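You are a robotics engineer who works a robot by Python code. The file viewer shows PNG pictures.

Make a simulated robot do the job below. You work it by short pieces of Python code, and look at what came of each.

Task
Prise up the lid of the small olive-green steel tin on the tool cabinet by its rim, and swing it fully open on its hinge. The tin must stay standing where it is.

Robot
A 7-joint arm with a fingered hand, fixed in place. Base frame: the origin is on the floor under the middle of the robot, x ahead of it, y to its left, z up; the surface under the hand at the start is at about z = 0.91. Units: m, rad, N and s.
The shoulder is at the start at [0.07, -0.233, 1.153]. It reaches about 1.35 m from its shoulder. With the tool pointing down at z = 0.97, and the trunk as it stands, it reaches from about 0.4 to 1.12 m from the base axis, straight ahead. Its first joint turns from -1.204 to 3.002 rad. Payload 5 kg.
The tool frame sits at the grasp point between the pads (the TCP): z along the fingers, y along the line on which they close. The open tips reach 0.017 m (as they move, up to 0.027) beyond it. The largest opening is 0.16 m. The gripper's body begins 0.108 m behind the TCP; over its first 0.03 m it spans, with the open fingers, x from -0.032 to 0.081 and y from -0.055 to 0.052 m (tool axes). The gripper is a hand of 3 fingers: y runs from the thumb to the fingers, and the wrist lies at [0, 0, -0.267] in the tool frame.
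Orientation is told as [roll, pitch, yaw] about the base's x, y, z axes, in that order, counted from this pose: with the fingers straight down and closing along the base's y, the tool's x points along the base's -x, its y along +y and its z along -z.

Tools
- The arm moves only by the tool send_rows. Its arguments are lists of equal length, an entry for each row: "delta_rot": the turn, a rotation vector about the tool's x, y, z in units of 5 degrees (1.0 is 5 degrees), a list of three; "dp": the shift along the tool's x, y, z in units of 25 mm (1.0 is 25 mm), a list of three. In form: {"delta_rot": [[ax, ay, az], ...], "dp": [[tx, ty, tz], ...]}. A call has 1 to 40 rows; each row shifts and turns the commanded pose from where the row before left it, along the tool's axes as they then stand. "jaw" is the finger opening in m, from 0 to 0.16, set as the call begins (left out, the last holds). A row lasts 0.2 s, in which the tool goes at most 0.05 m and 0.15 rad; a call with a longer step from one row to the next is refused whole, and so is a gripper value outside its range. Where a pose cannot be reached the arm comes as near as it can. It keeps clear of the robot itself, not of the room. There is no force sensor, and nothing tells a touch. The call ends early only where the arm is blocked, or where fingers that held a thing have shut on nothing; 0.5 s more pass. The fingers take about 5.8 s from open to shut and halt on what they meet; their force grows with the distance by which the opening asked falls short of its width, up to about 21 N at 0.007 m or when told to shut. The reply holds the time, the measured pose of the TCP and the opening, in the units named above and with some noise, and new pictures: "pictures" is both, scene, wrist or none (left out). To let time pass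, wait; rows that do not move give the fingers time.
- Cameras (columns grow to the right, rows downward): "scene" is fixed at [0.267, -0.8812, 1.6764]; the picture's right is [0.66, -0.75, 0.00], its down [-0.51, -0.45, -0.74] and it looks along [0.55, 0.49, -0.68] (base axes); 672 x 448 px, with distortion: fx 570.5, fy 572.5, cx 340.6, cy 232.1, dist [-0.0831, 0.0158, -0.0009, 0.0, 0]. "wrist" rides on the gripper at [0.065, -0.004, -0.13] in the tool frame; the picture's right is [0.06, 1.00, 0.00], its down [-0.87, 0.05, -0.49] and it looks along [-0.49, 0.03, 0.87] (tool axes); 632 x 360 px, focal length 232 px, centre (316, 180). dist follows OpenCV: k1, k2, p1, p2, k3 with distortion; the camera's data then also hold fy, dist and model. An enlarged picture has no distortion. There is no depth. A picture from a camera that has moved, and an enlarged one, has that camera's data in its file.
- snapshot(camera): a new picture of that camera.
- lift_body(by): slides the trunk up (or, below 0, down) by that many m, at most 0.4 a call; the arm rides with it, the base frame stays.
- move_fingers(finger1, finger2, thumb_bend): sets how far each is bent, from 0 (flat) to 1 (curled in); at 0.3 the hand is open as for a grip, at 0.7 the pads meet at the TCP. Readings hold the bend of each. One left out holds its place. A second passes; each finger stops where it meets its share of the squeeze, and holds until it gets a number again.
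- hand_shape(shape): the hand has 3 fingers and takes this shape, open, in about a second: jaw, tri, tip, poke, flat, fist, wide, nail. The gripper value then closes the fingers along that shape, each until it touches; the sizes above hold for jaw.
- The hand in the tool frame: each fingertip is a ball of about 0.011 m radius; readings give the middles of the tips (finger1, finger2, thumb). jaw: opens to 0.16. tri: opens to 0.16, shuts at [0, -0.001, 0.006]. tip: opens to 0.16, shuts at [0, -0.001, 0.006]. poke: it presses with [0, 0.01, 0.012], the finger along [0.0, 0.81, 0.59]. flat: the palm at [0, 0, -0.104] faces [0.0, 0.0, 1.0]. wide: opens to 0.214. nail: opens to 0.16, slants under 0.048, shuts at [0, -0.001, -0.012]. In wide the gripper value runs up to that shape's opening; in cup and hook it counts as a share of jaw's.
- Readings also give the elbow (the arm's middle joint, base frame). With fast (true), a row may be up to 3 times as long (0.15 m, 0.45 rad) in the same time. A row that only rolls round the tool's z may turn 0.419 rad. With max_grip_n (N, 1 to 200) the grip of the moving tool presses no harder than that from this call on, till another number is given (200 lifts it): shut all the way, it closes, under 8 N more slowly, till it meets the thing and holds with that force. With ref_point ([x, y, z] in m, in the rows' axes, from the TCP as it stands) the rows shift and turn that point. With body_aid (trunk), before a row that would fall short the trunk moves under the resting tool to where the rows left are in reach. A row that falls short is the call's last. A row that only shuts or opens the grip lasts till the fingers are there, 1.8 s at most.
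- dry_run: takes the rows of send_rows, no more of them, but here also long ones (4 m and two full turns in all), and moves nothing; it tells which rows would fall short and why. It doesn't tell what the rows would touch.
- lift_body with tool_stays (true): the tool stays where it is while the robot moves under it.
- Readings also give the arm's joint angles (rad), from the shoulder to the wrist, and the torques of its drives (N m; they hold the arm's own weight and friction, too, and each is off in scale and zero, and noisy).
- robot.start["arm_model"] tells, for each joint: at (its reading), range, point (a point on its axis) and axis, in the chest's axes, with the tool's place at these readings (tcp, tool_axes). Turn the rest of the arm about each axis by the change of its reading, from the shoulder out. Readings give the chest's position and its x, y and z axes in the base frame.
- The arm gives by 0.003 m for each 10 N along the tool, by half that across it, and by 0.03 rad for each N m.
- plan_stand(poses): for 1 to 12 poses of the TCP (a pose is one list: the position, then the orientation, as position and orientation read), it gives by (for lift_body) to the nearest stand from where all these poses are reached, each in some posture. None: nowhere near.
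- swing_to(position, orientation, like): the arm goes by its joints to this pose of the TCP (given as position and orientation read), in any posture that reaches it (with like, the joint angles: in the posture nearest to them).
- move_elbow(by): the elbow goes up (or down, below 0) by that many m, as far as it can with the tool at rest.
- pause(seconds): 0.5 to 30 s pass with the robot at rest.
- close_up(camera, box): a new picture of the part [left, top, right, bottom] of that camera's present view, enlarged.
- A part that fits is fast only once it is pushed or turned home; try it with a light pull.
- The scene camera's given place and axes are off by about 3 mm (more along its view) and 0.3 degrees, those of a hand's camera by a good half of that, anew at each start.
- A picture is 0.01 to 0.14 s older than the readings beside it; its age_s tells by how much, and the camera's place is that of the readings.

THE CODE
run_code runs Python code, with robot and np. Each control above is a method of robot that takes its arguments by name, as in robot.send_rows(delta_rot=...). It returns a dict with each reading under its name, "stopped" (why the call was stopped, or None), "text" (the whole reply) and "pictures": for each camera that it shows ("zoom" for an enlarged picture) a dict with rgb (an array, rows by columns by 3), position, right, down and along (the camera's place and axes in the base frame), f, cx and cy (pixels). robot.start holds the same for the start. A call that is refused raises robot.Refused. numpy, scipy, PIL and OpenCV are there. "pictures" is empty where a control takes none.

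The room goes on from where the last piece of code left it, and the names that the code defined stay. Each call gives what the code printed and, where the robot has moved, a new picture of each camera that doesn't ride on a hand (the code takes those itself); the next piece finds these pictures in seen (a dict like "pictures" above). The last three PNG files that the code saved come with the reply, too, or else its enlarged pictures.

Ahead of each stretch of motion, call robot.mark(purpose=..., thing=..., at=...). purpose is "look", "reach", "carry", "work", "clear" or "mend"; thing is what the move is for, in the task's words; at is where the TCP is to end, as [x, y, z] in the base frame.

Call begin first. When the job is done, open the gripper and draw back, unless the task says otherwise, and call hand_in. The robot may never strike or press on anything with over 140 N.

Request:
begin()

```text
The code runs in /workdir/runs/start0.
time: 0.0
position: [0.6911, -0.0641, 1.1517]
orientation: [-0.002, 0.002, -0.001]
opening: 0.1598
shape: jaw
bend: [0.3, 0.3, 0.3]
fingertips: [[0.0148, 0.0906, 0.0071], [-0.0148, 0.0893, 0.0072], [-0.0002, -0.0918, 0.0048]]
joint angles: [2.335, 0.428, -1.88, 1.794, -1.461, 0.672, 1.295]
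joint torques: [41.92, -1.25, 14.4, -10.24, 0.52, 0.42, 0.04]
elbow: [0.4581, -0.4314, 1.5077]
trunk travel left (down, up): [-0.543, 0.397]
chest position: [0.0058, -0.0036, 1.1532]
chest axes: [[1.0, 0.0004, -0.0042], [-0.0004, 1.0, 0.0029], [0.0042, -0.0029, 1.0]]
at 0 s; pictures: scene
```

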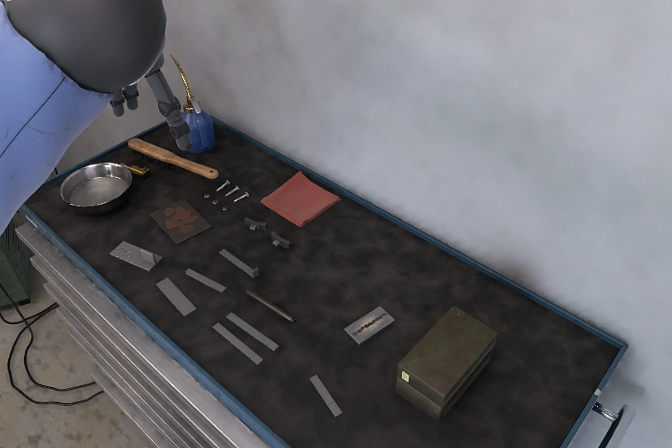

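```python
print(robot.start.keys())
print({k:v for k,v in robot.start.items() if k not in('pictures',)})
from PIL import Image
r=robot.close_up(camera='scene', box=[380,295,520,430])
z=r['pictures']['zoom']
print({k:v for k,v in z.items() if k!='rgb'}, z['rgb'].shape)
Image.fromarray(z['rgb']).save('z1.png')
z1=z
r=robot.snapshot(camera='wrist')
w0=r['pictures']['wrist']
Image.fromarray(w0['rgb']).save('w0.png')
print({k:v for k,v in w0.items() if k!='rgb'})
print({k:v for k,v in robot.start['pictures']['scene'].items() if k!='rgb'})
```

```text
dict_keys(['stopped', 'text', 'time', 'position', 'orientation', 'opening', 'shape', 'bend', 'fingertips', 'joint angles', 'joint torques', 'elbow', 'trunk travel left (down, up)', 'chest position', 'chest axes', 'pictures', 'arm_model'])
{'stopped': None, 'text': 'time: 0.0\nposition: [0.6911, -0.0641, 1.1517]\norientation: [-0.002, 0.002, -0.001]\nopening: 0.1598\nshape: jaw\nbend: [0.3, 0.3, 0.3]\nfingertips: [[0.0148, 0.0906, 0.0071], [-0.0148, 0.0893, 0.0072], [-0.0002, -0.0918, 0.0048]]\njoint angles: [2.335, 0.428, -1.88, 1.794, -1.461, 0.672, 1.295]\njoint torques: [41.92, -1.25, 14.4, -10.24, 0.52, 0.42, 0.04]\nelbow: [0.4581, -0.4314, 1.5077]\ntrunk travel left (down, up): [-0.543, 0.397]\nchest position: [0.0058, -0.0036, 1.1532]\nchest axes: [[1.0, 0.0004, -0.0042], [-0.0004, 1.0, 0.0029], [0.0042, -0.0029, 1.0]]', 'time': 0.0, 'position': [0.6911, -0.0641, 1.1517], 'orientation': [-0.002, 0.002, -0.001], 'opening': 0.1598, 'shape': 'jaw', 'bend': [0.3, 0.3, 0.3], 'fingertips': [[0.0148, 0.0906, 0.0071], [-0.0148, 0.0893, 0.0072], [-0.0002, -0.0918, 0.0048]], 'joint angles': [2.335, 0.428, -1.88, 1.794, -1.461, 0.672, 1.295], 'joint torques': [41.92, -1.25, 14.4, -10.24, 0.52, 0.42, 0.04], 'elbow': [0.4581, -0.4314,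 1.5077], 'trunk travel left (down, up)': [-0.543, 0.397], 'chest position': [0.0058, -0.0036, 1.1532], 'chest axes': [[1.0, 0.0004, -0.0042], [-0.0004, 1.0, 0.0029], [0.0042, -0.0029, 1.0]], 'arm_model': {'at': [2.3349, 0.42778, -1.8792, 1.79437, -1.46084, 0.67248, 1.29434], 'range': [[-1.15192, 2.96706], [-0.40143, 2.56563], [-2.56563, 2.56563], [0.03491, 2.51327], [-1.46608, 1.46608], [-2.00713, 2.00713], [-3.00197, 3.00197]], 'point': [[0.0651, -0.142, 0.0012], [0.0651, -0.2299, 0.0015], [0.1754, -0.2995, 0.1082], [0.4513, -0.4291, 0.3593], [0.6227, -0.0396, 0.3457], [0.6797, -0.056, 0.2725], [0.6801, -0.0562, 0.2175]], 'axis': [[0.0, -1.0, 0.0029], [0.6949, -0.0021, -0.7191], [0.6543, -0.413, 0.6335], [-0.5716, 0.2784, 0.7719], [0.7478, -0.2104, 0.6297], [0.273, 0.962, -0.0028], [0.0075, -0.005, -1.0]], 'slides': [False, False, False, False, False, False, False], 'tcp': [0.6817, -0.0573, 0.0058], 'tool_axes': [[-1.0, 0.0, -0.0075], [0.0001, 1.0, -0.005], [0.0075, -0.005, -1.0]]}}
{'position': array([ 0.267 , -0.8812,  1.6764]), 'right': array([ 0.6609, -0.7504,  0.    ]), 'down': array([-0.5075, -0.447 , -0.7367]), 'along': array([ 0.5528,  0.4869, -0.6763]), 'f': 1849.1, 'cx': -24.3, 'cy': -203.7, 'age_s': 0.094} (448, 672, 3)
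{'position': array([ 0.6273, -0.0672,  1.2812]), 'right': array([-0.0627,  0.998 ,  0.0021]), 'down': array([0.869 , 0.0537, 0.4919]), 'along': array([ 0.4908,  0.0326, -0.8707]), 'f': 231.5, 'cx': 316.0, 'cy': 180.0, 'age_s': 0.042}
{'position': array([ 0.267 , -0.8812,  1.6764]), 'right': array([ 0.6609, -0.7504,  0.    ]), 'down': array([-0.5075, -0.447 , -0.7367]), 'along': array([ 0.5528,  0.4869, -0.6763]), 'f': 570.5, 'cx': 340.6, 'cy': 232.1, 'fy': 572.5, 'dist': array([-0.0831,  0.0158, -0.0009,  0.    ,  0.    ]), 'model': 'radial', 'age_s': 0.094}
at 0 s; pictures: z1.png, w0.png
```

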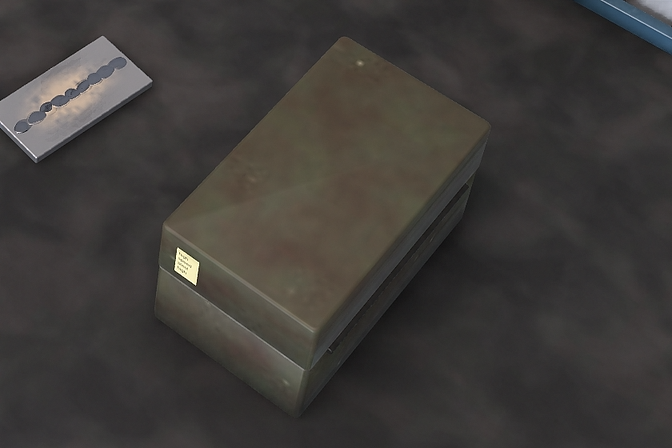

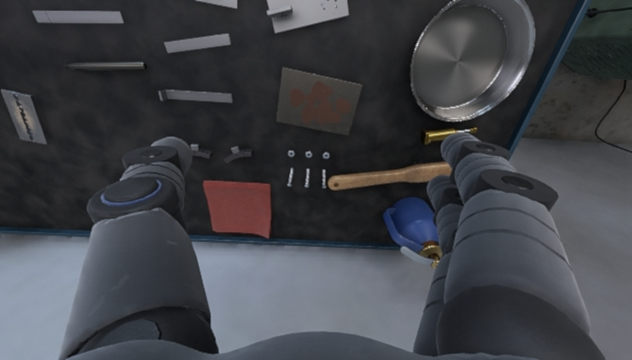

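```python
r=robot.close_up(camera='scene', box=[420,335,532,410])
z2=r['pictures']['zoom']
def sv(im,name,g=0.7,s=2):
    a=(255*(im.astype(float)/255)**g).clip(0,255).astype(np.uint8)
    I=Image.fromarray(a); I=I.resize((I.width*s,I.height*s),Image.BICUBIC); I.save(name)
sv(z2['rgb'],'z2.png',0.6)
r=robot.close_up(camera='scene', box=[380,352,492,427])
z3=r['pictures']['zoom']
sv(z3['rgb'],'z3.png',0.6)
r=robot.close_up(camera='scene', box=[390,298,502,373])
z4=r['pictures']['zoom']
sv(z4['rgb'],'z4.png',0.6)
for z in (z2,z3,z4): print({k:v for k,v in z.items() if k in('f','cx','cy')})
```

```text
{'f': 3295.0, 'cx': -457.1, 'cy': -595.5}
{'f': 3298.6, 'cx': -223.2, 'cy': -693.9}
{'f': 3343.5, 'cx': -287.8, 'cy': -385.5}
at 0 s; pictures: z2.png, z3.png, z4.png
```

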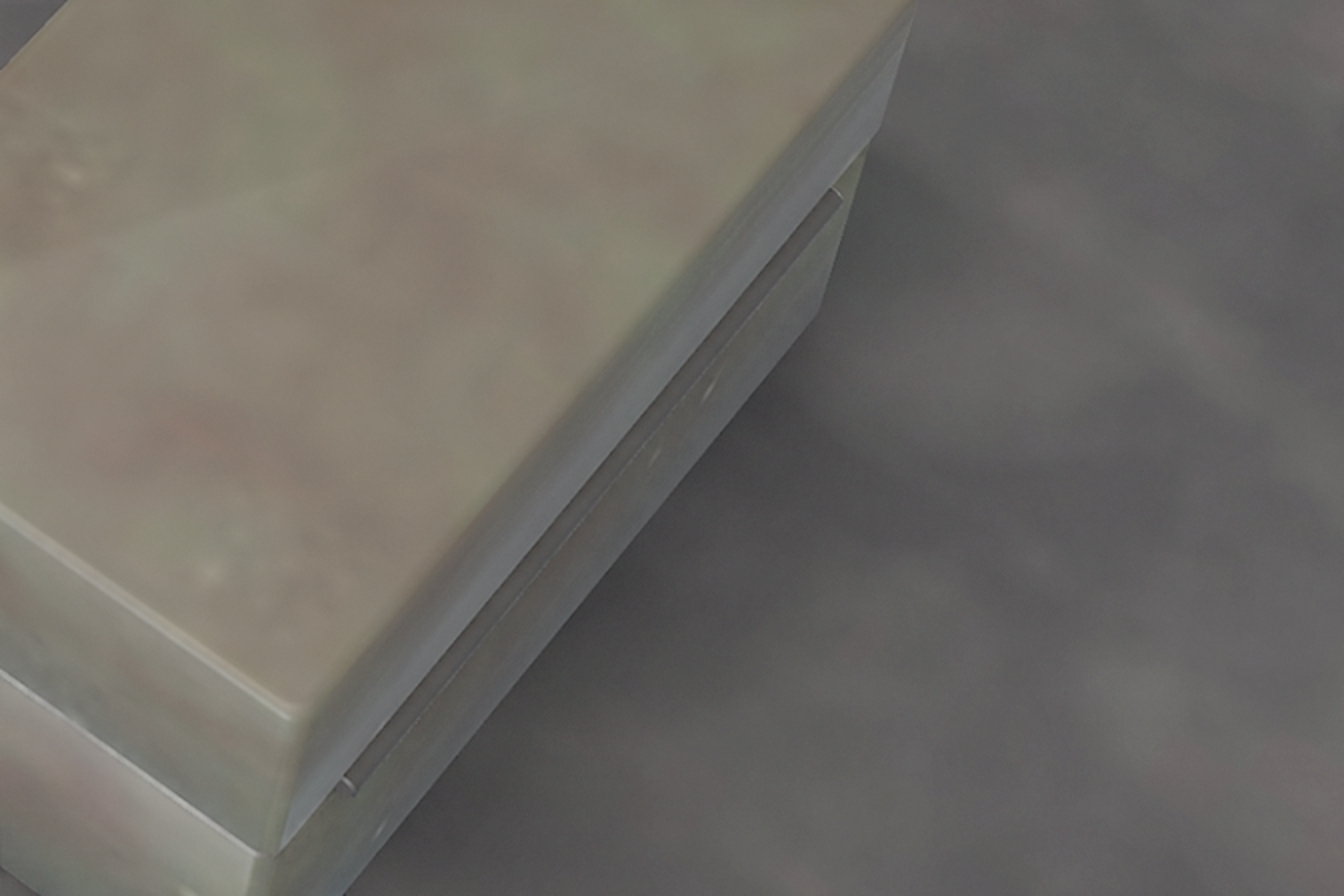

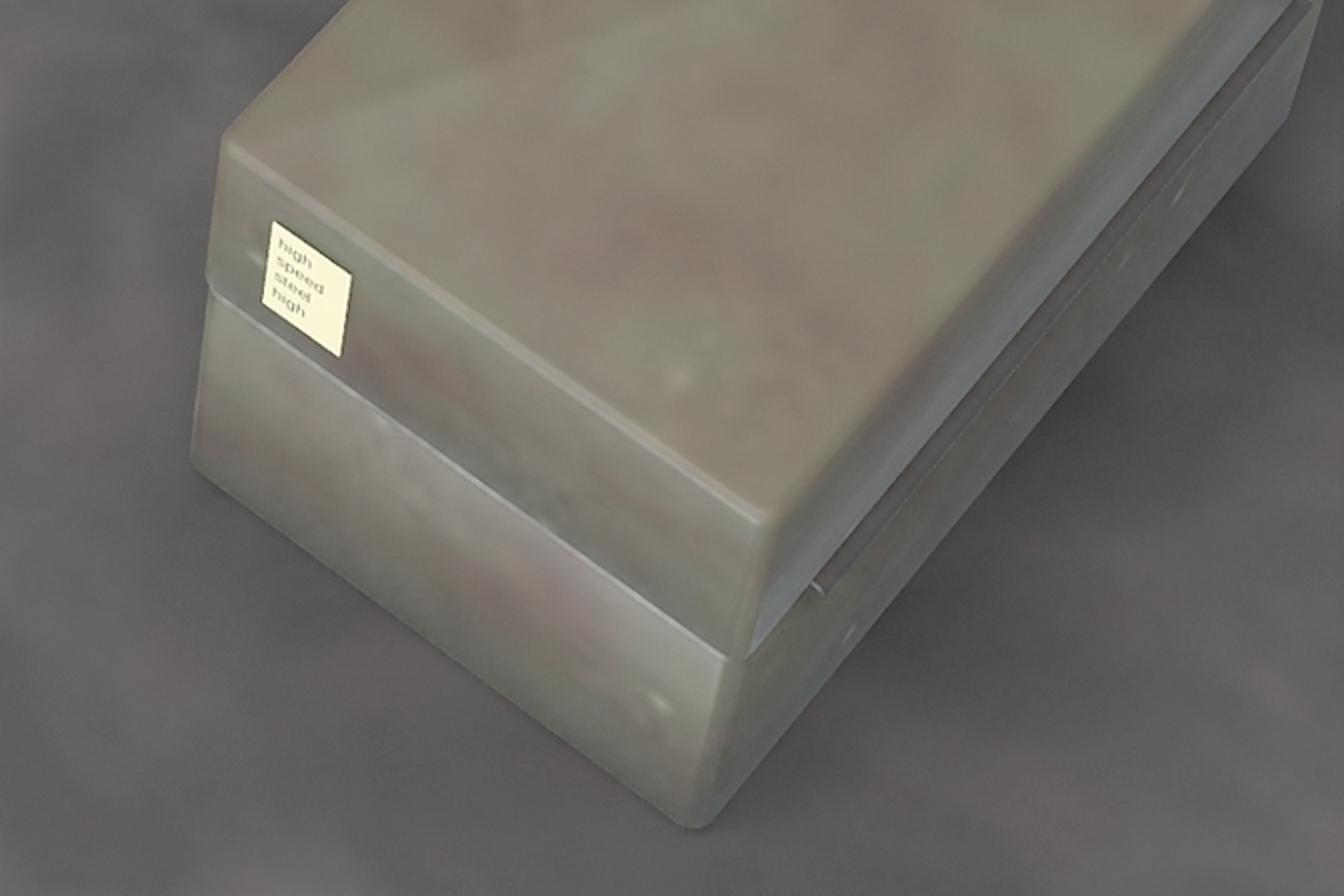

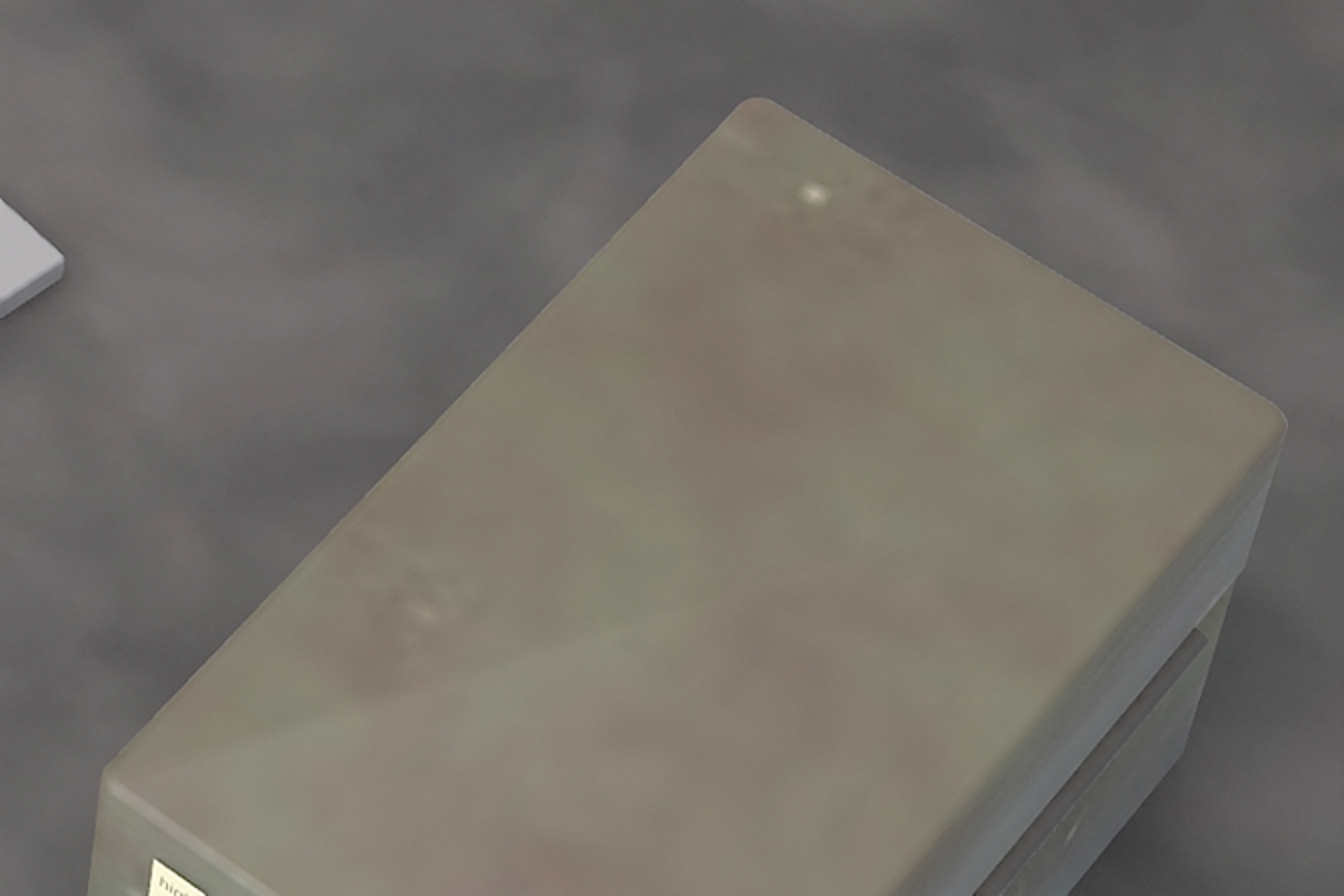

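```python
import cv2
def ray(c,u,v):
    if 'dist' in c:
        K=np.array([[c['f'],0,c['cx']],[0,c['fy'],c['cy']],[0,0,1]])
        x,y=cv2.undistortPoints(np.array([[[u,v]]],float),K,np.array(c['dist']))[0,0]
    else:
        x=(u-c['cx'])/c['f'];y=(v-c['cy'])/c['f']
    d=c['along']+x*c['right']+y*c['down']
    return np.array(c['position']),d/np.linalg.norm(d)
def onz(c,u,v,z):
    p,d=ray(c,u,v); return p+d*(z-p[2])/d[2]
def proj(c,P):
    q=np.array(P)-c['position']; x=q@c['right']/(q@c['along']); y=q@c['down']/(q@c['along'])
    if 'dist' in c:
        k1,k2,p1,p2,k3=c['dist']; r2=x*x+y*y; s=1+k1*r2+k2*r2*r2
        x,y=x*s+2*p1*x*y+p2*(r2+2*x*x), y*s+p1*(r2+2*y*y)+2*p2*x*y
        return np.array([c['cx']+c['f']*x,c['cy']+c['fy']*y])
    return np.array([c['cx']+c['f']*x,c['cy']+c['f']*y])
def tri(obs):
    A=np.zeros((3,3));b=np.zeros(3);R=[]
    for c,u,v in obs:
        p,d=ray(c,u,v);M=np.eye(3)-np.outer(d,d);A+=M;b+=M@p;R.append((p,M))
    X=np.linalg.solve(A,b);return X,[np.linalg.norm(M@(X-p)) for p,M in R]
s0=robot.start['pictures']['scene']
print(tri([(s0,301,171),(w0,269,237)]))
print(tri([(s0,340,199),(w0,213,232)]))
print(tri([(s0,261,202),(w0,271,184)]))
print(tri([(s0,300,226),(w0,204,181)]))
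print(tri([(s0,214,173.5),(w0,334,182.5)]))
print(tri([(s0,295,321),(w0,67,66)]))
print(tri([(s0,178,243),(w0,282,67)]))
for zt in (0.90,0.91):
    print(zt)
    for c,u,v in [(z3,188/2,463/2),(z3,697/2,838/2),(z3,1290/2,118/2),(z2,822/2,310/2)]:
        print(onz(c,u,v,zt))
```

```text
(array([ 0.97235051, -0.14233469,  0.92282378]), [np.float64(0.0015978545182684769), np.float64(0.0015978545182685352)])
(array([ 0.97125133, -0.26042071,  0.91168976]), [np.float64(0.0019117227378472133), np.float64(0.0019117227378472553)])
(array([ 0.85459698, -0.1374247 ,  0.90525854]), [np.float64(0.0013311851209986177), np.float64(0.0013311851209982894)])
(array([ 0.85060577, -0.25831096,  0.91230372]), [np.float64(0.000550150102555614), np.float64(0.0005501501025557418)])
(array([ 0.82516264, -0.02375689,  0.94014278]), [np.float64(0.002303018635442588), np.float64(0.002303018635442894)])
(array([ 0.67161669, -0.42038274,  0.91296744]), [np.float64(0.0013582790429622815), np.float64(0.0013582790429624713)])
(array([ 0.65475649, -0.11451129,  0.91384773]), [np.float64(0.0025571330020504614), np.float64(0.0025571330020503326)])
0.9
[ 0.68376812 -0.62678613  0.9       ]
[ 0.68348678 -0.70823877  0.9       ]
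[ 0.82868363 -0.7089332   0.9       ]
[ 0.8292984  -0.70884178  0.9       ]
0.91
[ 0.67840016 -0.63006297  0.91      ]
[ 0.67812245 -0.7104665   0.91      ]
[ 0.82144916 -0.71115199  0.91      ]
[ 0.82205602 -0.71106175  0.91      ]
at 0 s; pictures: none, as the robot has not moved
```

```python
for z in (0.975,0.98,0.985,0.99):
    print(z,[onz(c,u/2,v/2,z)[:2].round(4).tolist() for c,u,v in [(z3,218,140),(z3,768,526),(z4,1296,420),(z4,755,88)]])
for z in (0.95,0.955,0.96,0.965):
    print(z,[onz(c,u/2,v/2,z)[:2].round(4).tolist() for c,u,v in [(z3,203,280),(z3,210,293),(z3,740,665),(z2,880,132),(z2,868,150),(z2,347,783),(z2,836,193)]])
r=robot.close_up(camera='scene', box=[385,358,430,400]); z5=r['pictures']['zoom']; sv(z5['rgb'],'z5.png',0.6)
r=robot.close_up(camera='scene', box=[420,385,470,425]); z6=r['pictures']['zoom']; sv(z6['rgb'],'z6.png',0.6)
r=robot.close_up(camera='scene', box=[470,325,520,370]); z7=r['pictures']['zoom']; sv(z7['rgb'],'z7.png',0.6)
```

```text
0.975 [[0.6826, -0.6263], [0.6825, -0.7085], [0.8293, -0.7099], [0.8303, -0.6263]]
0.98 [[0.6796, -0.6281], [0.6795, -0.7098], [0.8253, -0.7111], [0.8263, -0.6281]]
0.985 [[0.6767, -0.6299], [0.6766, -0.711], [0.8213, -0.7123], [0.8222, -0.6299]]
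0.99 [[0.6737, -0.6317], [0.6736, -0.7122], [0.8173, -0.7135], [0.8182, -0.6318]]
0.95 [[0.6793, -0.6285], [0.6783, -0.6304], [0.6791, -0.7104], [0.823, -0.7112], [0.8194, -0.7115], [0.694, -0.7116], [0.8105, -0.7119]]
0.955 [[0.6764, -0.6303], [0.6755, -0.6321], [0.6763, -0.7116], [0.8192, -0.7124], [0.8156, -0.7127], [0.6911, -0.7128], [0.8067, -0.713]]
0.96 [[0.6736, -0.632], [0.6727, -0.6338], [0.6734, -0.7128], [0.8153, -0.7136], [0.8118, -0.7139], [0.6881, -0.714], [0.803, -0.7142]]
0.965 [[0.6708, -0.6337], [0.6698, -0.6355], [0.6706, -0.714], [0.8115, -0.7147], [0.808, -0.715], [0.6852, -0.7151], [0.7992, -0.7154]]
at 0 s; pictures: z5.png, z6.png, z7.png
```

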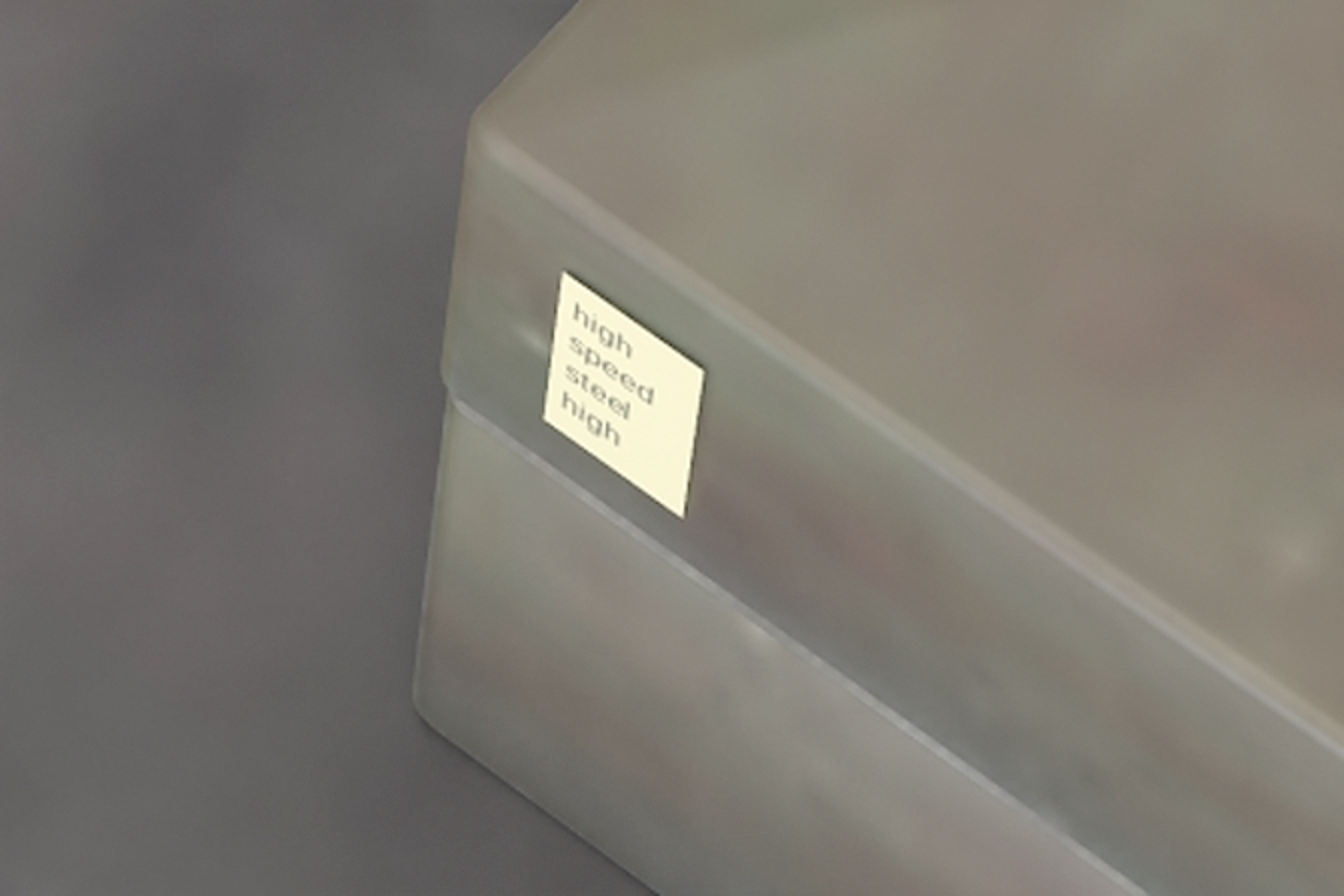

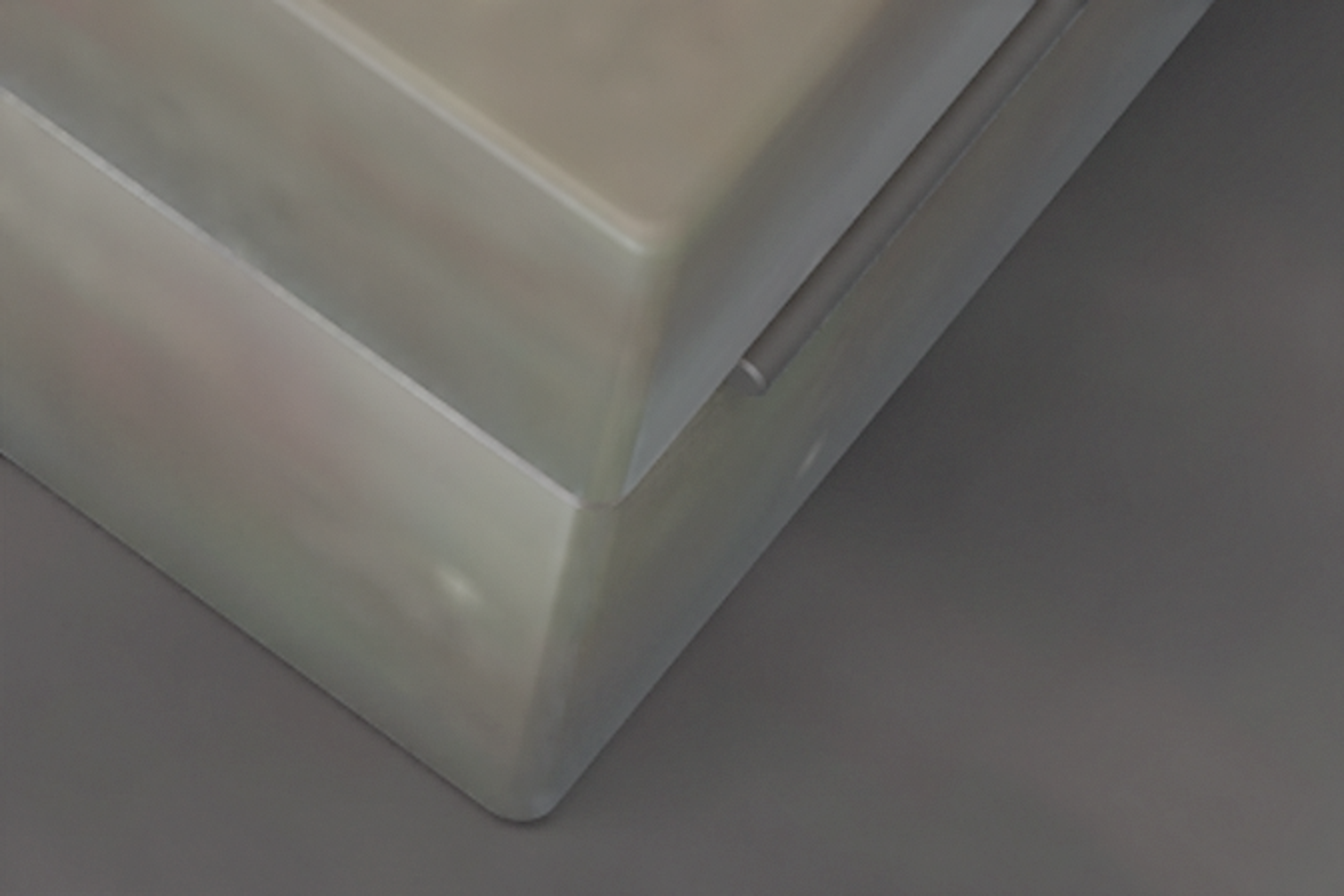

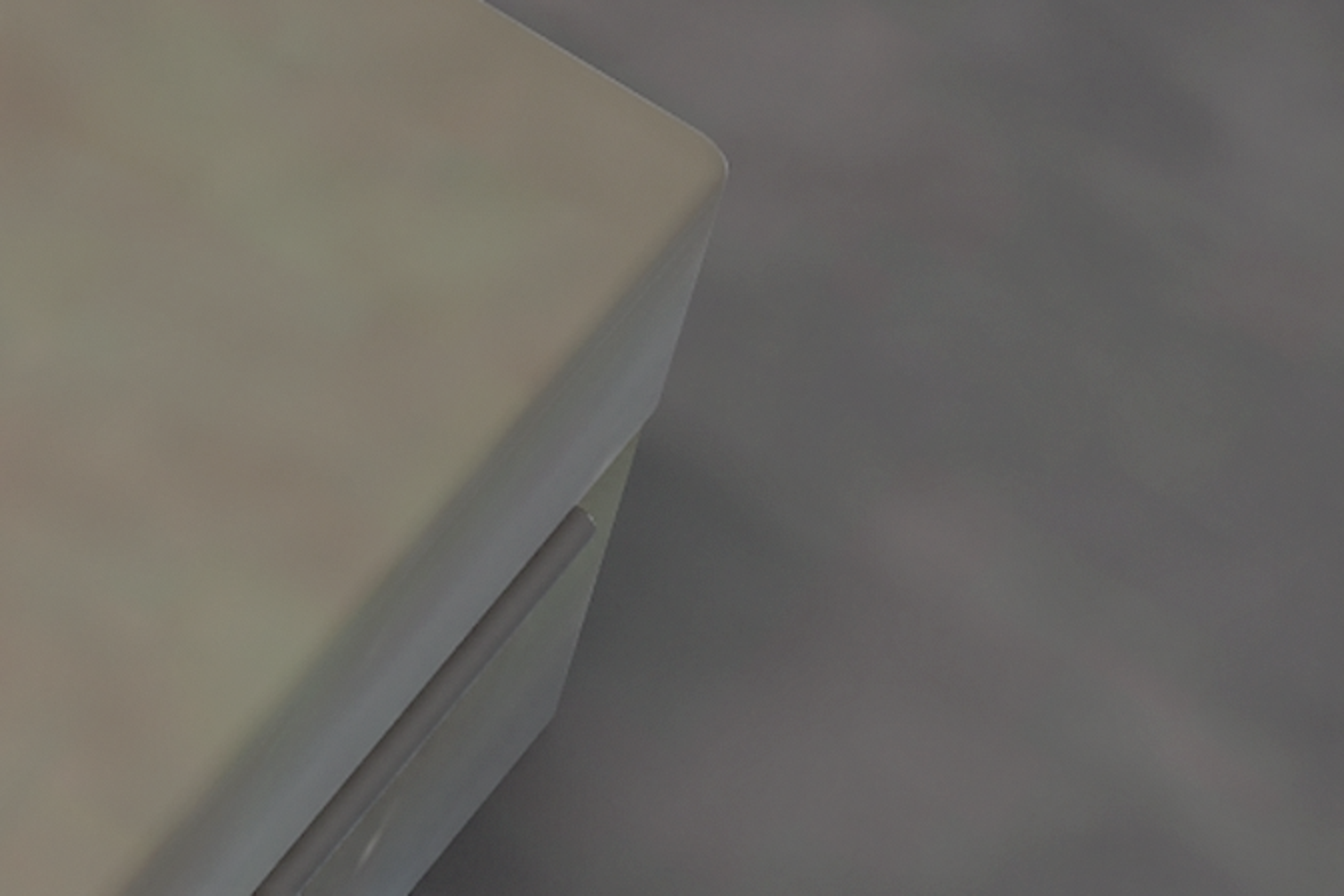

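```python
from scipy.spatial.transform import Rotation as Rot, Slerp
R0=np.diag([-1.,1,-1])
def Rof(o): return Rot.from_euler('xyz',o).as_matrix()@R0
def oof(R): return Rot.from_matrix(R@R0.T).as_euler('xyz')
cmd=[np.array(robot.start['position']),Rof(robot.start['orientation'])]
def rows_for(poses,start=None):
    p,R=start or cmd; dr=[];dp=[]
    for q,Q in poses:
        dp.append((R.T@(q-p)/0.025).tolist()); dr.append((Rot.from_matrix(R.T@Q).as_rotvec()/np.radians(5)).tolist()); p,R=q,Q
    return dict(delta_rot=dr,dp=dp)
def line(q,Q,n,start=None):
    p,R=start or cmd; sl=Slerp([0,1],Rot.from_matrix([R,Q])); out=[]
    for i in range(1,n+1):
        s=i/n; s=s*s*(3-2*s); out.append((p+(np.array(q)-p)*s, sl(s).as_matrix()))
    return out
def go(poses,**k):
    global cmd
    r=robot.send_rows(**rows_for(poses),**k); cmd=[poses[-1][0].copy(),poses[-1][1].copy()]
    print(r['text']); print('cmd',cmd[0].round(4),oof(cmd[1]).round(3)); return r
Ra=Rof([np.radians(-30),0,0])
P1=line([0.745,-0.55,1.06],Ra,18)
print(robot.dry_run(**rows_for(P1))['text'])
for ro in (-30,-45,-60):
    Rb=Rof([np.radians(ro),0,0])
    print(ro,robot.dry_run(**rows_for([P1[-1],(np.array([0.75,-0.69,0.99]),Rb),(np.array([0.75,-0.74,1.07]),Rb),(np.array([0.75,-0.85,1.07]),Rb)]))['text'])
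    print(ro,robot.dry_run(**rows_for([P1[-1],(np.array([0.75,-0.61,0.95]),Rb),(np.array([0.75,-0.66,1.02]),Rb),(np.array([0.75,-0.76,1.02]),Rb)]))['text'])
```

```text
would fall short: row 15, 16, 18 (row 15: joint 3, 5 at its end (1 is at the shoulder); short by 0.026 m and 0.035 rad; another posture of the arm reaches the last pose; with body_aid the robot looks for a place from which the rows are in reach)
fingertips at the last pose, as now bent (base frame): [[0.73, -0.474, 1.009], [0.76, -0.474, 1.009], [0.745, -0.631, 1.102]]
-30 would fall short: row 1, 2, 3, 4 (row 1: joint 3, 5 at its end (1 is at the shoulder); short by 0.063 m and 0.07 rad; another posture of the arm reaches the last pose; with body_aid the robot looks for a place from which the rows are in reach)
fingertips at the last pose, as now bent (base frame): [[0.735, -0.774, 1.019], [0.765, -0.774, 1.019], [0.75, -0.931, 1.111]]
-30 would fall short: row 1, 2, 3, 4 (row 1: joint 3, 5 at its end (1 is at the shoulder); short by 0.063 m and 0.07 rad; another posture of the arm reaches the last pose; with body_aid the robot looks for a place from which the rows are in reach)
fingertips at the last pose, as now bent (base frame): [[0.735, -0.684, 0.969], [0.765, -0.684, 0.969], [0.75, -0.841, 1.061]]
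-45 would fall short: row 1, 2, 3, 4 (row 1: joint 3, 5 at its end (1 is at the shoulder); short by 0.063 m and 0.07 rad; another posture of the arm reaches the last pose; with body_aid the robot looks for a place from which the rows are in reach)
fingertips at the last pose, as now bent (base frame): [[0.735, -0.79, 1.001], [0.765, -0.79, 1.001], [0.75, -0.917, 1.131]]
-45 would fall short: row 1, 2, 3, 4 (row 1: joint 3, 5 at its end (1 is at the shoulder); short by 0.063 m and 0.07 rad; another posture of the arm reaches the last pose; with body_aid the robot looks for a place from which the rows are in reach)
fingertips at the last pose, as now bent (base frame): [[0.735, -0.7, 0.951], [0.765, -0.7, 0.951], [0.75, -0.827, 1.081]]
-60 would fall short: row 1, 2, 3, 4 (row 1: joint 3, 5 at its end (1 is at the shoulder); short by 0.063 m and 0.07 rad; another posture of the arm reaches the last pose; with body_aid the robot looks for a place from which the rows are in reach)
fingertips at the last pose, as now bent (base frame): [[0.735, -0.809, 0.988], [0.765, -0.809, 0.988], [0.75, -0.899, 1.147]]
-60 would fall short: row 1, 2, 3, 4 (row 1: joint 3, 5 at its end (1 is at the shoulder); short by 0.063 m and 0.07 rad; another posture of the arm reaches the last pose; with body_aid the robot looks for a place from which the rows are in reach)
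fingertips at the last pose, as now bent (base frame): [[0.735, -0.719, 0.938], [0.765, -0.719, 0.938], [0.75, -0.809, 1.097]]
at 0 s; pictures: scene
```

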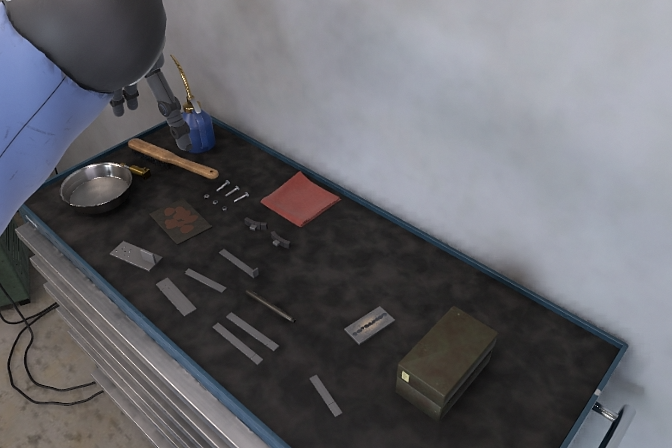

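```python
am=robot.start['arm_model']
q0=np.array(am['at']); rng=np.array(am['range']); PT=np.array(am['point']); AX=np.array(am['axis']); AX/=np.linalg.norm(AX,axis=1)[:,None]
Cp=np.array(robot.start['chest position']); CA=np.array(robot.start['chest axes']).T
TA=np.array(am['tool_axes']).T
def fk(q,dz=0,full=False):
    R=np.eye(3);t=np.zeros(3);pts=[];axs=[]
    for i in range(7):
        pts.append(CA@(R@PT[i]+t)+Cp+[0,0,dz]); axs.append(CA@R@AX[i])
        Ri=Rot.from_rotvec(AX[i]*(q[i]-q0[i])).as_matrix(); ti=PT[i]-Ri@PT[i]
        t=R@ti+t;R=R@Ri
    p=CA@(R@np.array(am['tcp'])+t)+Cp+[0,0,dz]; Q=CA@R@TA
    return (p,Q,pts,axs) if full else (p,Q)
p,Q=fk(q0); print(p,oof(Q))
from scipy.optimize import least_squares
mid=rng.mean(1);half=(rng[:,1]-rng[:,0])/2
def ik(p,R,qi,dz=0,w=0.01,wm=0.02):
    def f(q):
        a,A=fk(q,dz); return np.r_[(a-p)*5,Rot.from_matrix(R.T@A).as_rotvec()*2,w*(q-qi),wm*((q-mid)/half)**5]
    s=least_squares(f,np.clip(qi,rng[:,0]+1e-3,rng[:,1]-1e-3),bounds=(rng[:,0],rng[:,1]))
    return s.x,np.linalg.norm(s.fun[:3])/5,np.linalg.norm(s.fun[3:6])/2
for o in [(0,0,0),(-15,0,0),(-30,0,0),(0,-20,0),(-15,-20,0),(-30,-20,0),(0,-40,0),(-15,-40,0),(-30,-40,0),(20,0,0),(20,-30,0)]:
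  for dz in (0,0.2,0.35):
    q,e1,e2=ik(np.array([0.75,-0.67,0.97]),Rof(np.radians(o)),q0,dz)
    print(o,dz,q.round(2),round(e1,3),round(e2,3),fk(q,dz,True)[2][3].round(2))
```

```text
[ 0.68754728 -0.06064414  1.15597069] [-0.00209927 -0.00330052  0.00035308]
(0, 0, 0) 0 [ 2.37  1.   -2.49  1.44 -1.42  0.42  0.28] 0.0 0.0 [ 0.32 -0.69  1.37]
(0, 0, 0) 0.2 [ 1.96  1.1  -2.23  1.45 -1.28  0.21  0.32] 0.0 0.0 [ 0.34 -0.72  1.44]
(0, 0, 0) 0.35 [ 1.64  1.09 -2.08  1.36 -1.13  0.12  0.3 ] 0.0 0.0 [ 0.36 -0.72  1.5 ]
(-15, 0, 0) 0 [ 2.38  0.92 -2.53  1.55 -1.43  0.22  0.42] 0.0 0.0 [ 0.34 -0.67  1.39]
(-15, 0, 0) 0.2 [ 1.99  1.03 -2.31  1.55 -1.32 -0.01  0.47] 0.0 0.0 [ 0.37 -0.7   1.46]
(-15, 0, 0) 0.35 [ 1.67  1.02 -2.15  1.45 -1.2  -0.13  0.45] 0.0 0.0 [ 0.39 -0.7   1.51]
(-30, 0, 0) 0 [ 2.35  0.84 -2.57  1.64 -1.47  0.03  0.56] 0.006 0.017 [ 0.37 -0.64  1.41]
(-30, 0, 0) 0.2 [ 2.    0.91 -2.42  1.62 -1.37 -0.18  0.65] 0.0 0.0 [ 0.42 -0.66  1.48]
(-30, 0, 0) 0.35 [ 1.69  0.91 -2.26  1.49 -1.28 -0.32  0.63] 0.0 0.0 [ 0.44 -0.66  1.52]
(0, -20, 0) 0 [ 2.31  1.31 -2.17  1.69 -1.35  0.07  0.36] 0.0 0.0 [ 0.21 -0.77  1.26]
(0, -20, 0) 0.2 [ 1.81  1.36 -1.96  1.7  -1.08 -0.08  0.32] 0.0 0.0 [ 0.22 -0.78  1.38]
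(0, -20, 0) 0.35 [ 1.54  1.31 -1.97  1.62 -0.81 -0.13  0.28] 0.0 0.0 [ 0.25 -0.77  1.48]
(-15, -20, 0) 0 [ 2.38  1.22 -2.3   1.79 -1.38 -0.14  0.54] 0.0 0.0 [ 0.24 -0.75  1.3 ]
(-15, -20, 0) 0.2 [ 1.85  1.29 -2.04  1.78 -1.18 -0.36  0.5 ] 0.0 0.0 [ 0.26 -0.76  1.39]
(-15, -20, 0) 0.35 [ 1.56  1.24 -1.99  1.69 -0.93 -0.44  0.43] 0.0 0.0 [ 0.29 -0.75  1.48]
(-30, -20, 0) 0 [ 2.41  1.06 -2.46  1.86 -1.42 -0.29  0.76] 0.0 0.0 [ 0.29 -0.71  1.35]
(-30, -20, 0) 0.2 [ 1.93  1.14 -2.22  1.82 -1.3  -0.55  0.76] 0.0 0.0 [ 0.33 -0.73  1.42]
(-30, -20, 0) 0.35 [ 1.57  1.11 -2.07  1.7  -1.1  -0.68  0.68] 0.0 0.0 [ 0.35 -0.72  1.49]
(0, -40, 0) 0 [ 2.03  1.55 -1.82  1.9  -1.1  -0.16  0.31] 0.0 0.0 [ 0.12 -0.79  1.17]
(0, -40, 0) 0.2 [ 1.69  1.55 -1.93  1.87 -0.66 -0.26  0.21] 0.0 0.0 [ 0.12 -0.79  1.35]
(0, -40, 0) 0.35 [ 1.41  1.44 -1.98  1.76 -0.32 -0.27  0.14] 0.0 0.0 [ 0.17 -0.79  1.47]
(-15, -40, 0) 0 [ 2.08  1.47 -1.9   1.99 -1.22 -0.45  0.51] 0.0 0.0 [ 0.16 -0.79  1.19]
(-15, -40, 0) 0.2 [ 1.68  1.47 -1.93  1.95 -0.77 -0.61  0.36] 0.0 0.0 [ 0.16 -0.79  1.35]
(-15, -40, 0) 0.35 [ 1.42  1.38 -2.    1.83 -0.4  -0.65  0.25] 0.0 0.0 [ 0.21 -0.78  1.47]
(-30, -40, 0) 0 [ 2.26  1.3  -2.21  2.03 -1.37 -0.66  0.83] 0.0 0.0 [ 0.22 -0.77  1.25]
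(-30, -40, 0) 0.2 [ 1.69  1.33 -1.98  1.97 -1.02 -0.9   0.67] 0.0 0.0 [ 0.24 -0.77  1.36]
(-30, -40, 0) 0.35 [ 1.45  1.26 -2.05  1.84 -0.61 -0.97  0.5 ] 0.0 0.0 [ 0.27 -0.76  1.46]
(20, 0, 0) 0 [ 2.31  1.03 -2.49  1.26 -1.41  0.76  0.11] 0.0 0.0 [ 0.32 -0.7   1.34]
(20, 0, 0) 0.2 [ 1.89  1.13 -2.19  1.27 -1.24  0.57  0.14] 0.0 0.0 [ 0.33 -0.73  1.42]
(20, 0, 0) 0.35 [ 1.58  1.1  -2.06  1.17 -1.08  0.53  0.13] 0.0 0.0 [ 0.36 -0.72  1.49]
(20, -30, 0) 0 [ 2.08  1.47 -1.89  1.63 -1.18  0.33  0.16] 0.0 0.0 [ 0.16 -0.79  1.19]
(20, -30, 0) 0.2 [ 1.71  1.48 -1.92  1.62 -0.8   0.28  0.13] 0.0 0.0 [ 0.16 -0.79  1.35]
(20, -30, 0) 0.35 [ 1.44  1.39 -1.95  1.52 -0.5   0.28  0.12] 0.0 0.0 [ 0.2  -0.78  1.47]
at 0 s; pictures: none, as the robot has not moved
```

```python
def wcam(p,R):
    Rs=Rof(robot.start['orientation']); ps=np.array(robot.start['position'])
    M=R@Rs.T
    return dict(position=p+M@(w0['position']-ps),right=M@w0['right'],down=M@w0['down'],along=M@w0['along'],f=231.5,cx=316,cy=180)
Ra=Rof(np.radians([-10,-15,0])); pa=np.array([0.735,-0.50,1.05])
c=wcam(pa,Ra);print(c['position'])
for P in [(0.678,-0.63,0.952),(0.823,-0.63,0.952),(0.678,-0.71,0.983),(0.823,-0.71,0.983)]: print(proj(c,P))
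P1=line(pa,Ra,16)
print(robot.dry_run(**rows_for(P1))['text'])
```

```text
[ 0.63999949 -0.48090645  1.15705437]
[180.56271694  15.55072359]
[225.84673652 155.77594659]
[60.16377039 17.20528161]
[151.47164284 163.16235082]
every row is in reach
fingertips at the last pose, as now bent (base frame): [[0.726, -0.411, 1.024], [0.755, -0.411, 1.032], [0.732, -0.59, 1.06]]
at 0 s; pictures: scene
```

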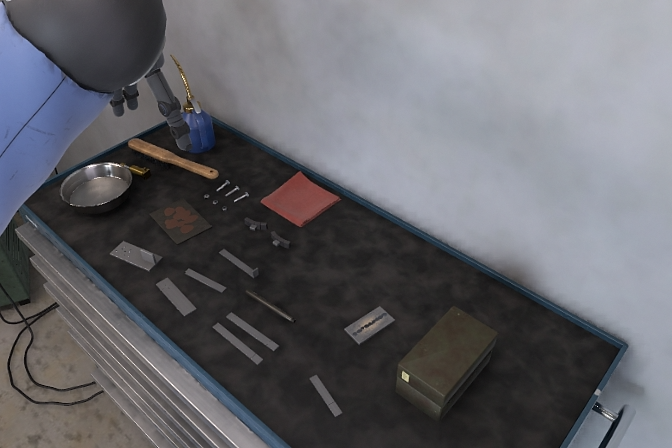

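```python
robot.mark(purpose='reach',thing="rim of the tin's lid",at=pa.tolist())
r=go(P1,pictures='wrist')
w1=r['pictures']['wrist']; sv(w1['rgb'],'w1.png',0.7)
r=robot.close_up(camera='wrist',box=[60,0,300,180]); w1z=r['pictures']['zoom']; sv(w1z['rgb'],'w1z.png',0.6)
```

```text
time: 4.4
position: [0.7354, -0.4984, 1.0522]
orientation: [-0.173, -0.261, -0.002]
opening: 0.1599
shape: jaw
bend: [0.3, 0.3, 0.3]
fingertips: [[0.0152, 0.0897, 0.0053], [-0.015, 0.09, 0.0059], [-0.0002, -0.0918, 0.0048]]
joint angles: [2.576, 0.927, -2.438, 1.929, -1.344, 0.194, 0.834]
joint torques: [32.38, -25.23, 17.65, -8.56, 0.41, 0.03, 0.15]
elbow: [0.2831, -0.6675, 1.4384]
joints allow a turn about the tool's z of: [2.094, -3.84]
trunk travel left (down, up): [-0.543, 0.397]
chest position: [0.0036, -0.0061, 1.1514]
chest axes: [[1.0, 0.0, -0.0034], [0.0, 1.0, 0.0051], [0.0034, -0.0051, 1.0]]
cmd [ 0.735 -0.5    1.05 ] [-0.175 -0.262  0.   ]
at 4 s; pictures: scene, w1.png, w1z.png
```

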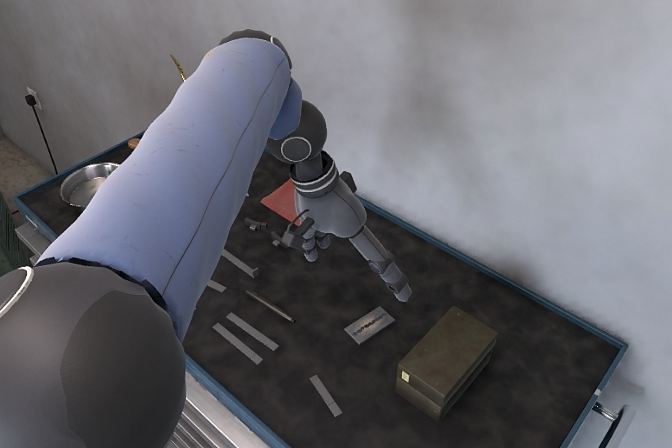

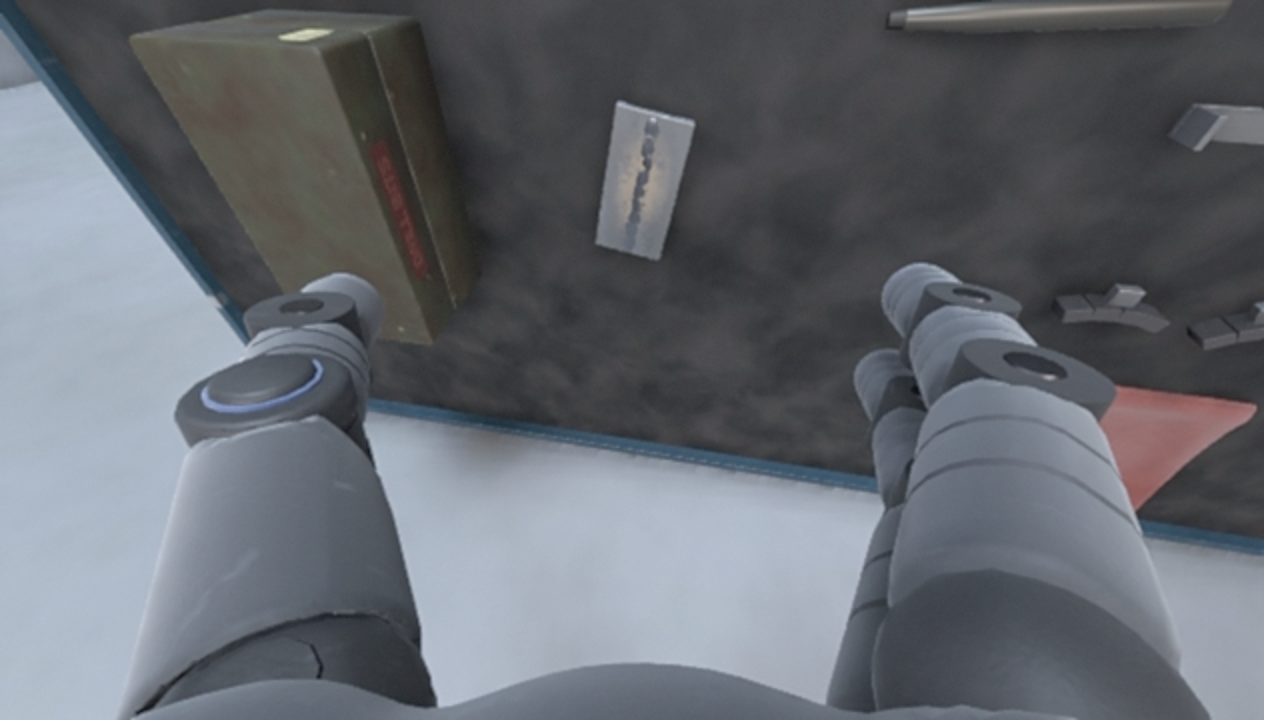

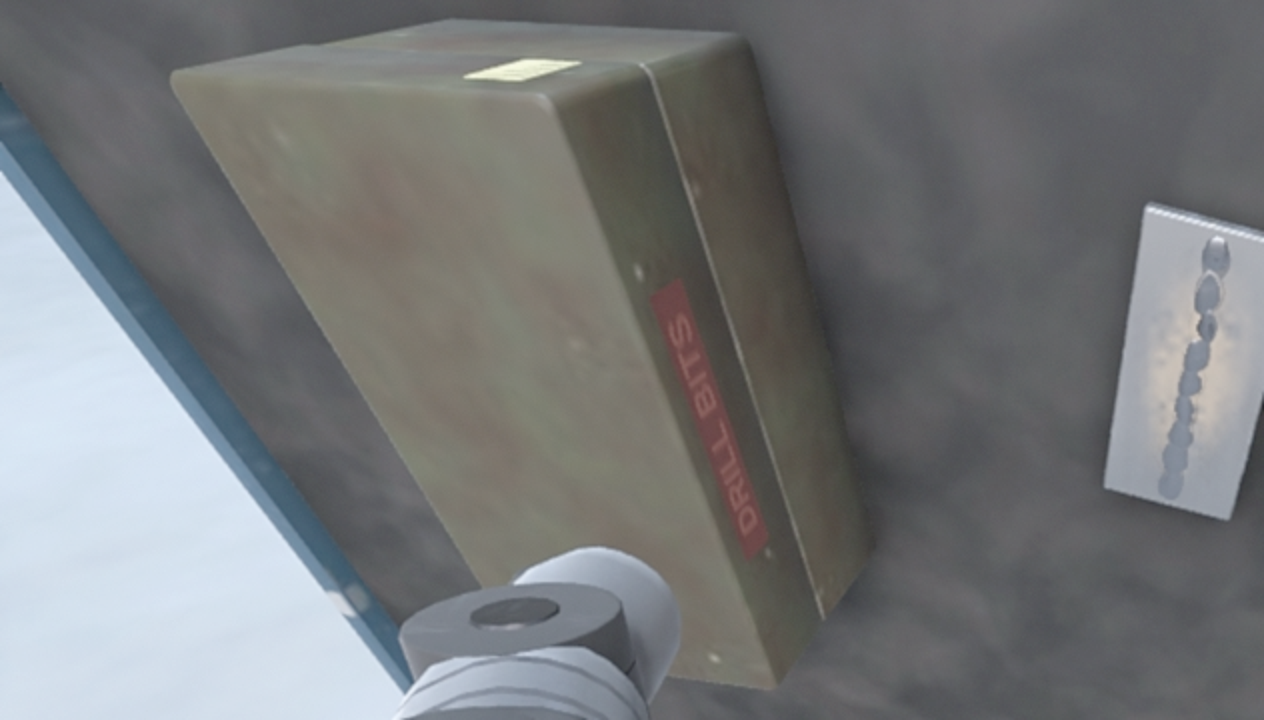

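```python
pm=np.array(r['position']) if 'position' in r else np.array([0.7354,-0.4984,1.0522]); Rm=Rof([-0.173,-0.261,-0.002])
for n,o in dict(lab1=[(z5,563/2,270/2),(w1z,517/2,83/2)],lab2=[(z5,705/2,372/2),(w1z,463/2,77/2)],lab3=[(z5,684/2,518/2),(w1z,531/2,58/2)],lab4=[(z5,544/2,417/2),(w1z,583/2,63/2)],
   topFN=[(z5,480/2,135/2),(w1z,548/2,100/2)],seamFN=[(z5,452/2,400/2),(w1z,645/2,66/2)],botFN=[(z5,418/2,712/2),(w1z,745/2,35/2)],topFF=[(z4,755/2,95/2),(w1z,776/2,689/2)],topBN=[(z6,655/2,248/2),(w1z,170/2,75/2)],spot=[(z4,814/2,194/2),(w1z,714/2,658/2)]).items():
    X,e=tri(o);print(n,X.round(4),np.round(e,4))
def tool_on_x(u,v,x):
    p,d=ray(w1,u,v); p=Rm.T@(p-pm); d=Rm.T@d; return (p+d*(x-p[0])/d[0]).round(4)
print('f1 tip',tool_on_x(921/2,300/2,0.015),'f2 tip',tool_on_x(888/2,383/2,-0.015),'th tip',tool_on_x(340/2,310/2,0))
for x in (0.026,0.029): print('f1 j',tool_on_x(970/2,295/2,x),tool_on_x(1033/2,365/2,x))
for x in (0.012,0.015): print('th j',tool_on_x(301/2,306/2,x),tool_on_x(263/2,383/2,x))
r=robot.close_up(camera='scene', box=[270,180,440,320]); z8=r['pictures']['zoom']; sv(z8['rgb'],'z8.png',0.6)
for t in ([0.015,0.09,0.006],[-0.015,0.09,0.006],[0,-0.092,0.005]): print(proj(z8,pm+Rm@t)*2, proj(w1,pm+Rm@t)*2)
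r=robot.close_up(camera='wrist',box=[140,0,245,60]); w1y=r['pictures']['zoom']; sv(w1y['rgb'],'w1y.png',0.6)
r=robot.close_up(camera='wrist',box=[170,120,275,180]); w1x=r['pictures']['zoom']; sv(w1x['rgb'],'w1x.png',0.6)
```

```text
lab1 [ 0.676  -0.6389  0.9766] [0.0007 0.0007]
lab2 [ 0.6759 -0.6509  0.976 ] [0.001 0.001]
lab3 [ 0.676  -0.6505  0.9574] [0.0014 0.0014]
lab4 [ 0.6761 -0.6385  0.9578] [0.0012 0.0012]
topFN [ 0.6777 -0.6298  0.9815] [0.0011 0.0011]
seamFN [ 0.6773 -0.6302  0.9502] [0.0011 0.0011]
botFN [ 0.6774 -0.6303  0.9097] [0.0013 0.0013]
topFF [ 0.8237 -0.6294  0.9813] [0.0004 0.0004]
topBN [ 0.6771 -0.7099  0.9827] [0.001 0.001]
spot [ 0.8136 -0.645   0.9823] [0.0004 0.0004]
f1 tip [0.015  0.0945 0.0121] f2 tip [-0.015   0.0919  0.0085] th tip [ 0.     -0.0954  0.011 ]
f1 j [ 0.026   0.0904 -0.0121] [ 0.026   0.0775 -0.0512]
f1 j [ 0.029   0.0834 -0.0209] [ 0.029   0.0715 -0.0571]
th j [ 0.012  -0.0897 -0.0133] [ 0.012  -0.0743 -0.0508]
th j [ 0.015  -0.0849 -0.0197] [ 0.015  -0.0703 -0.0551]
[384.25988482 468.70120114] [917.57152248 306.44663238]
[461.60120893 387.39378366] [886.04684553 386.52433684]
[977.87586497 716.45859083] [340.34147163 318.16604869]
at 4 s; pictures: z8.png, w1y.png, w1x.png
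```

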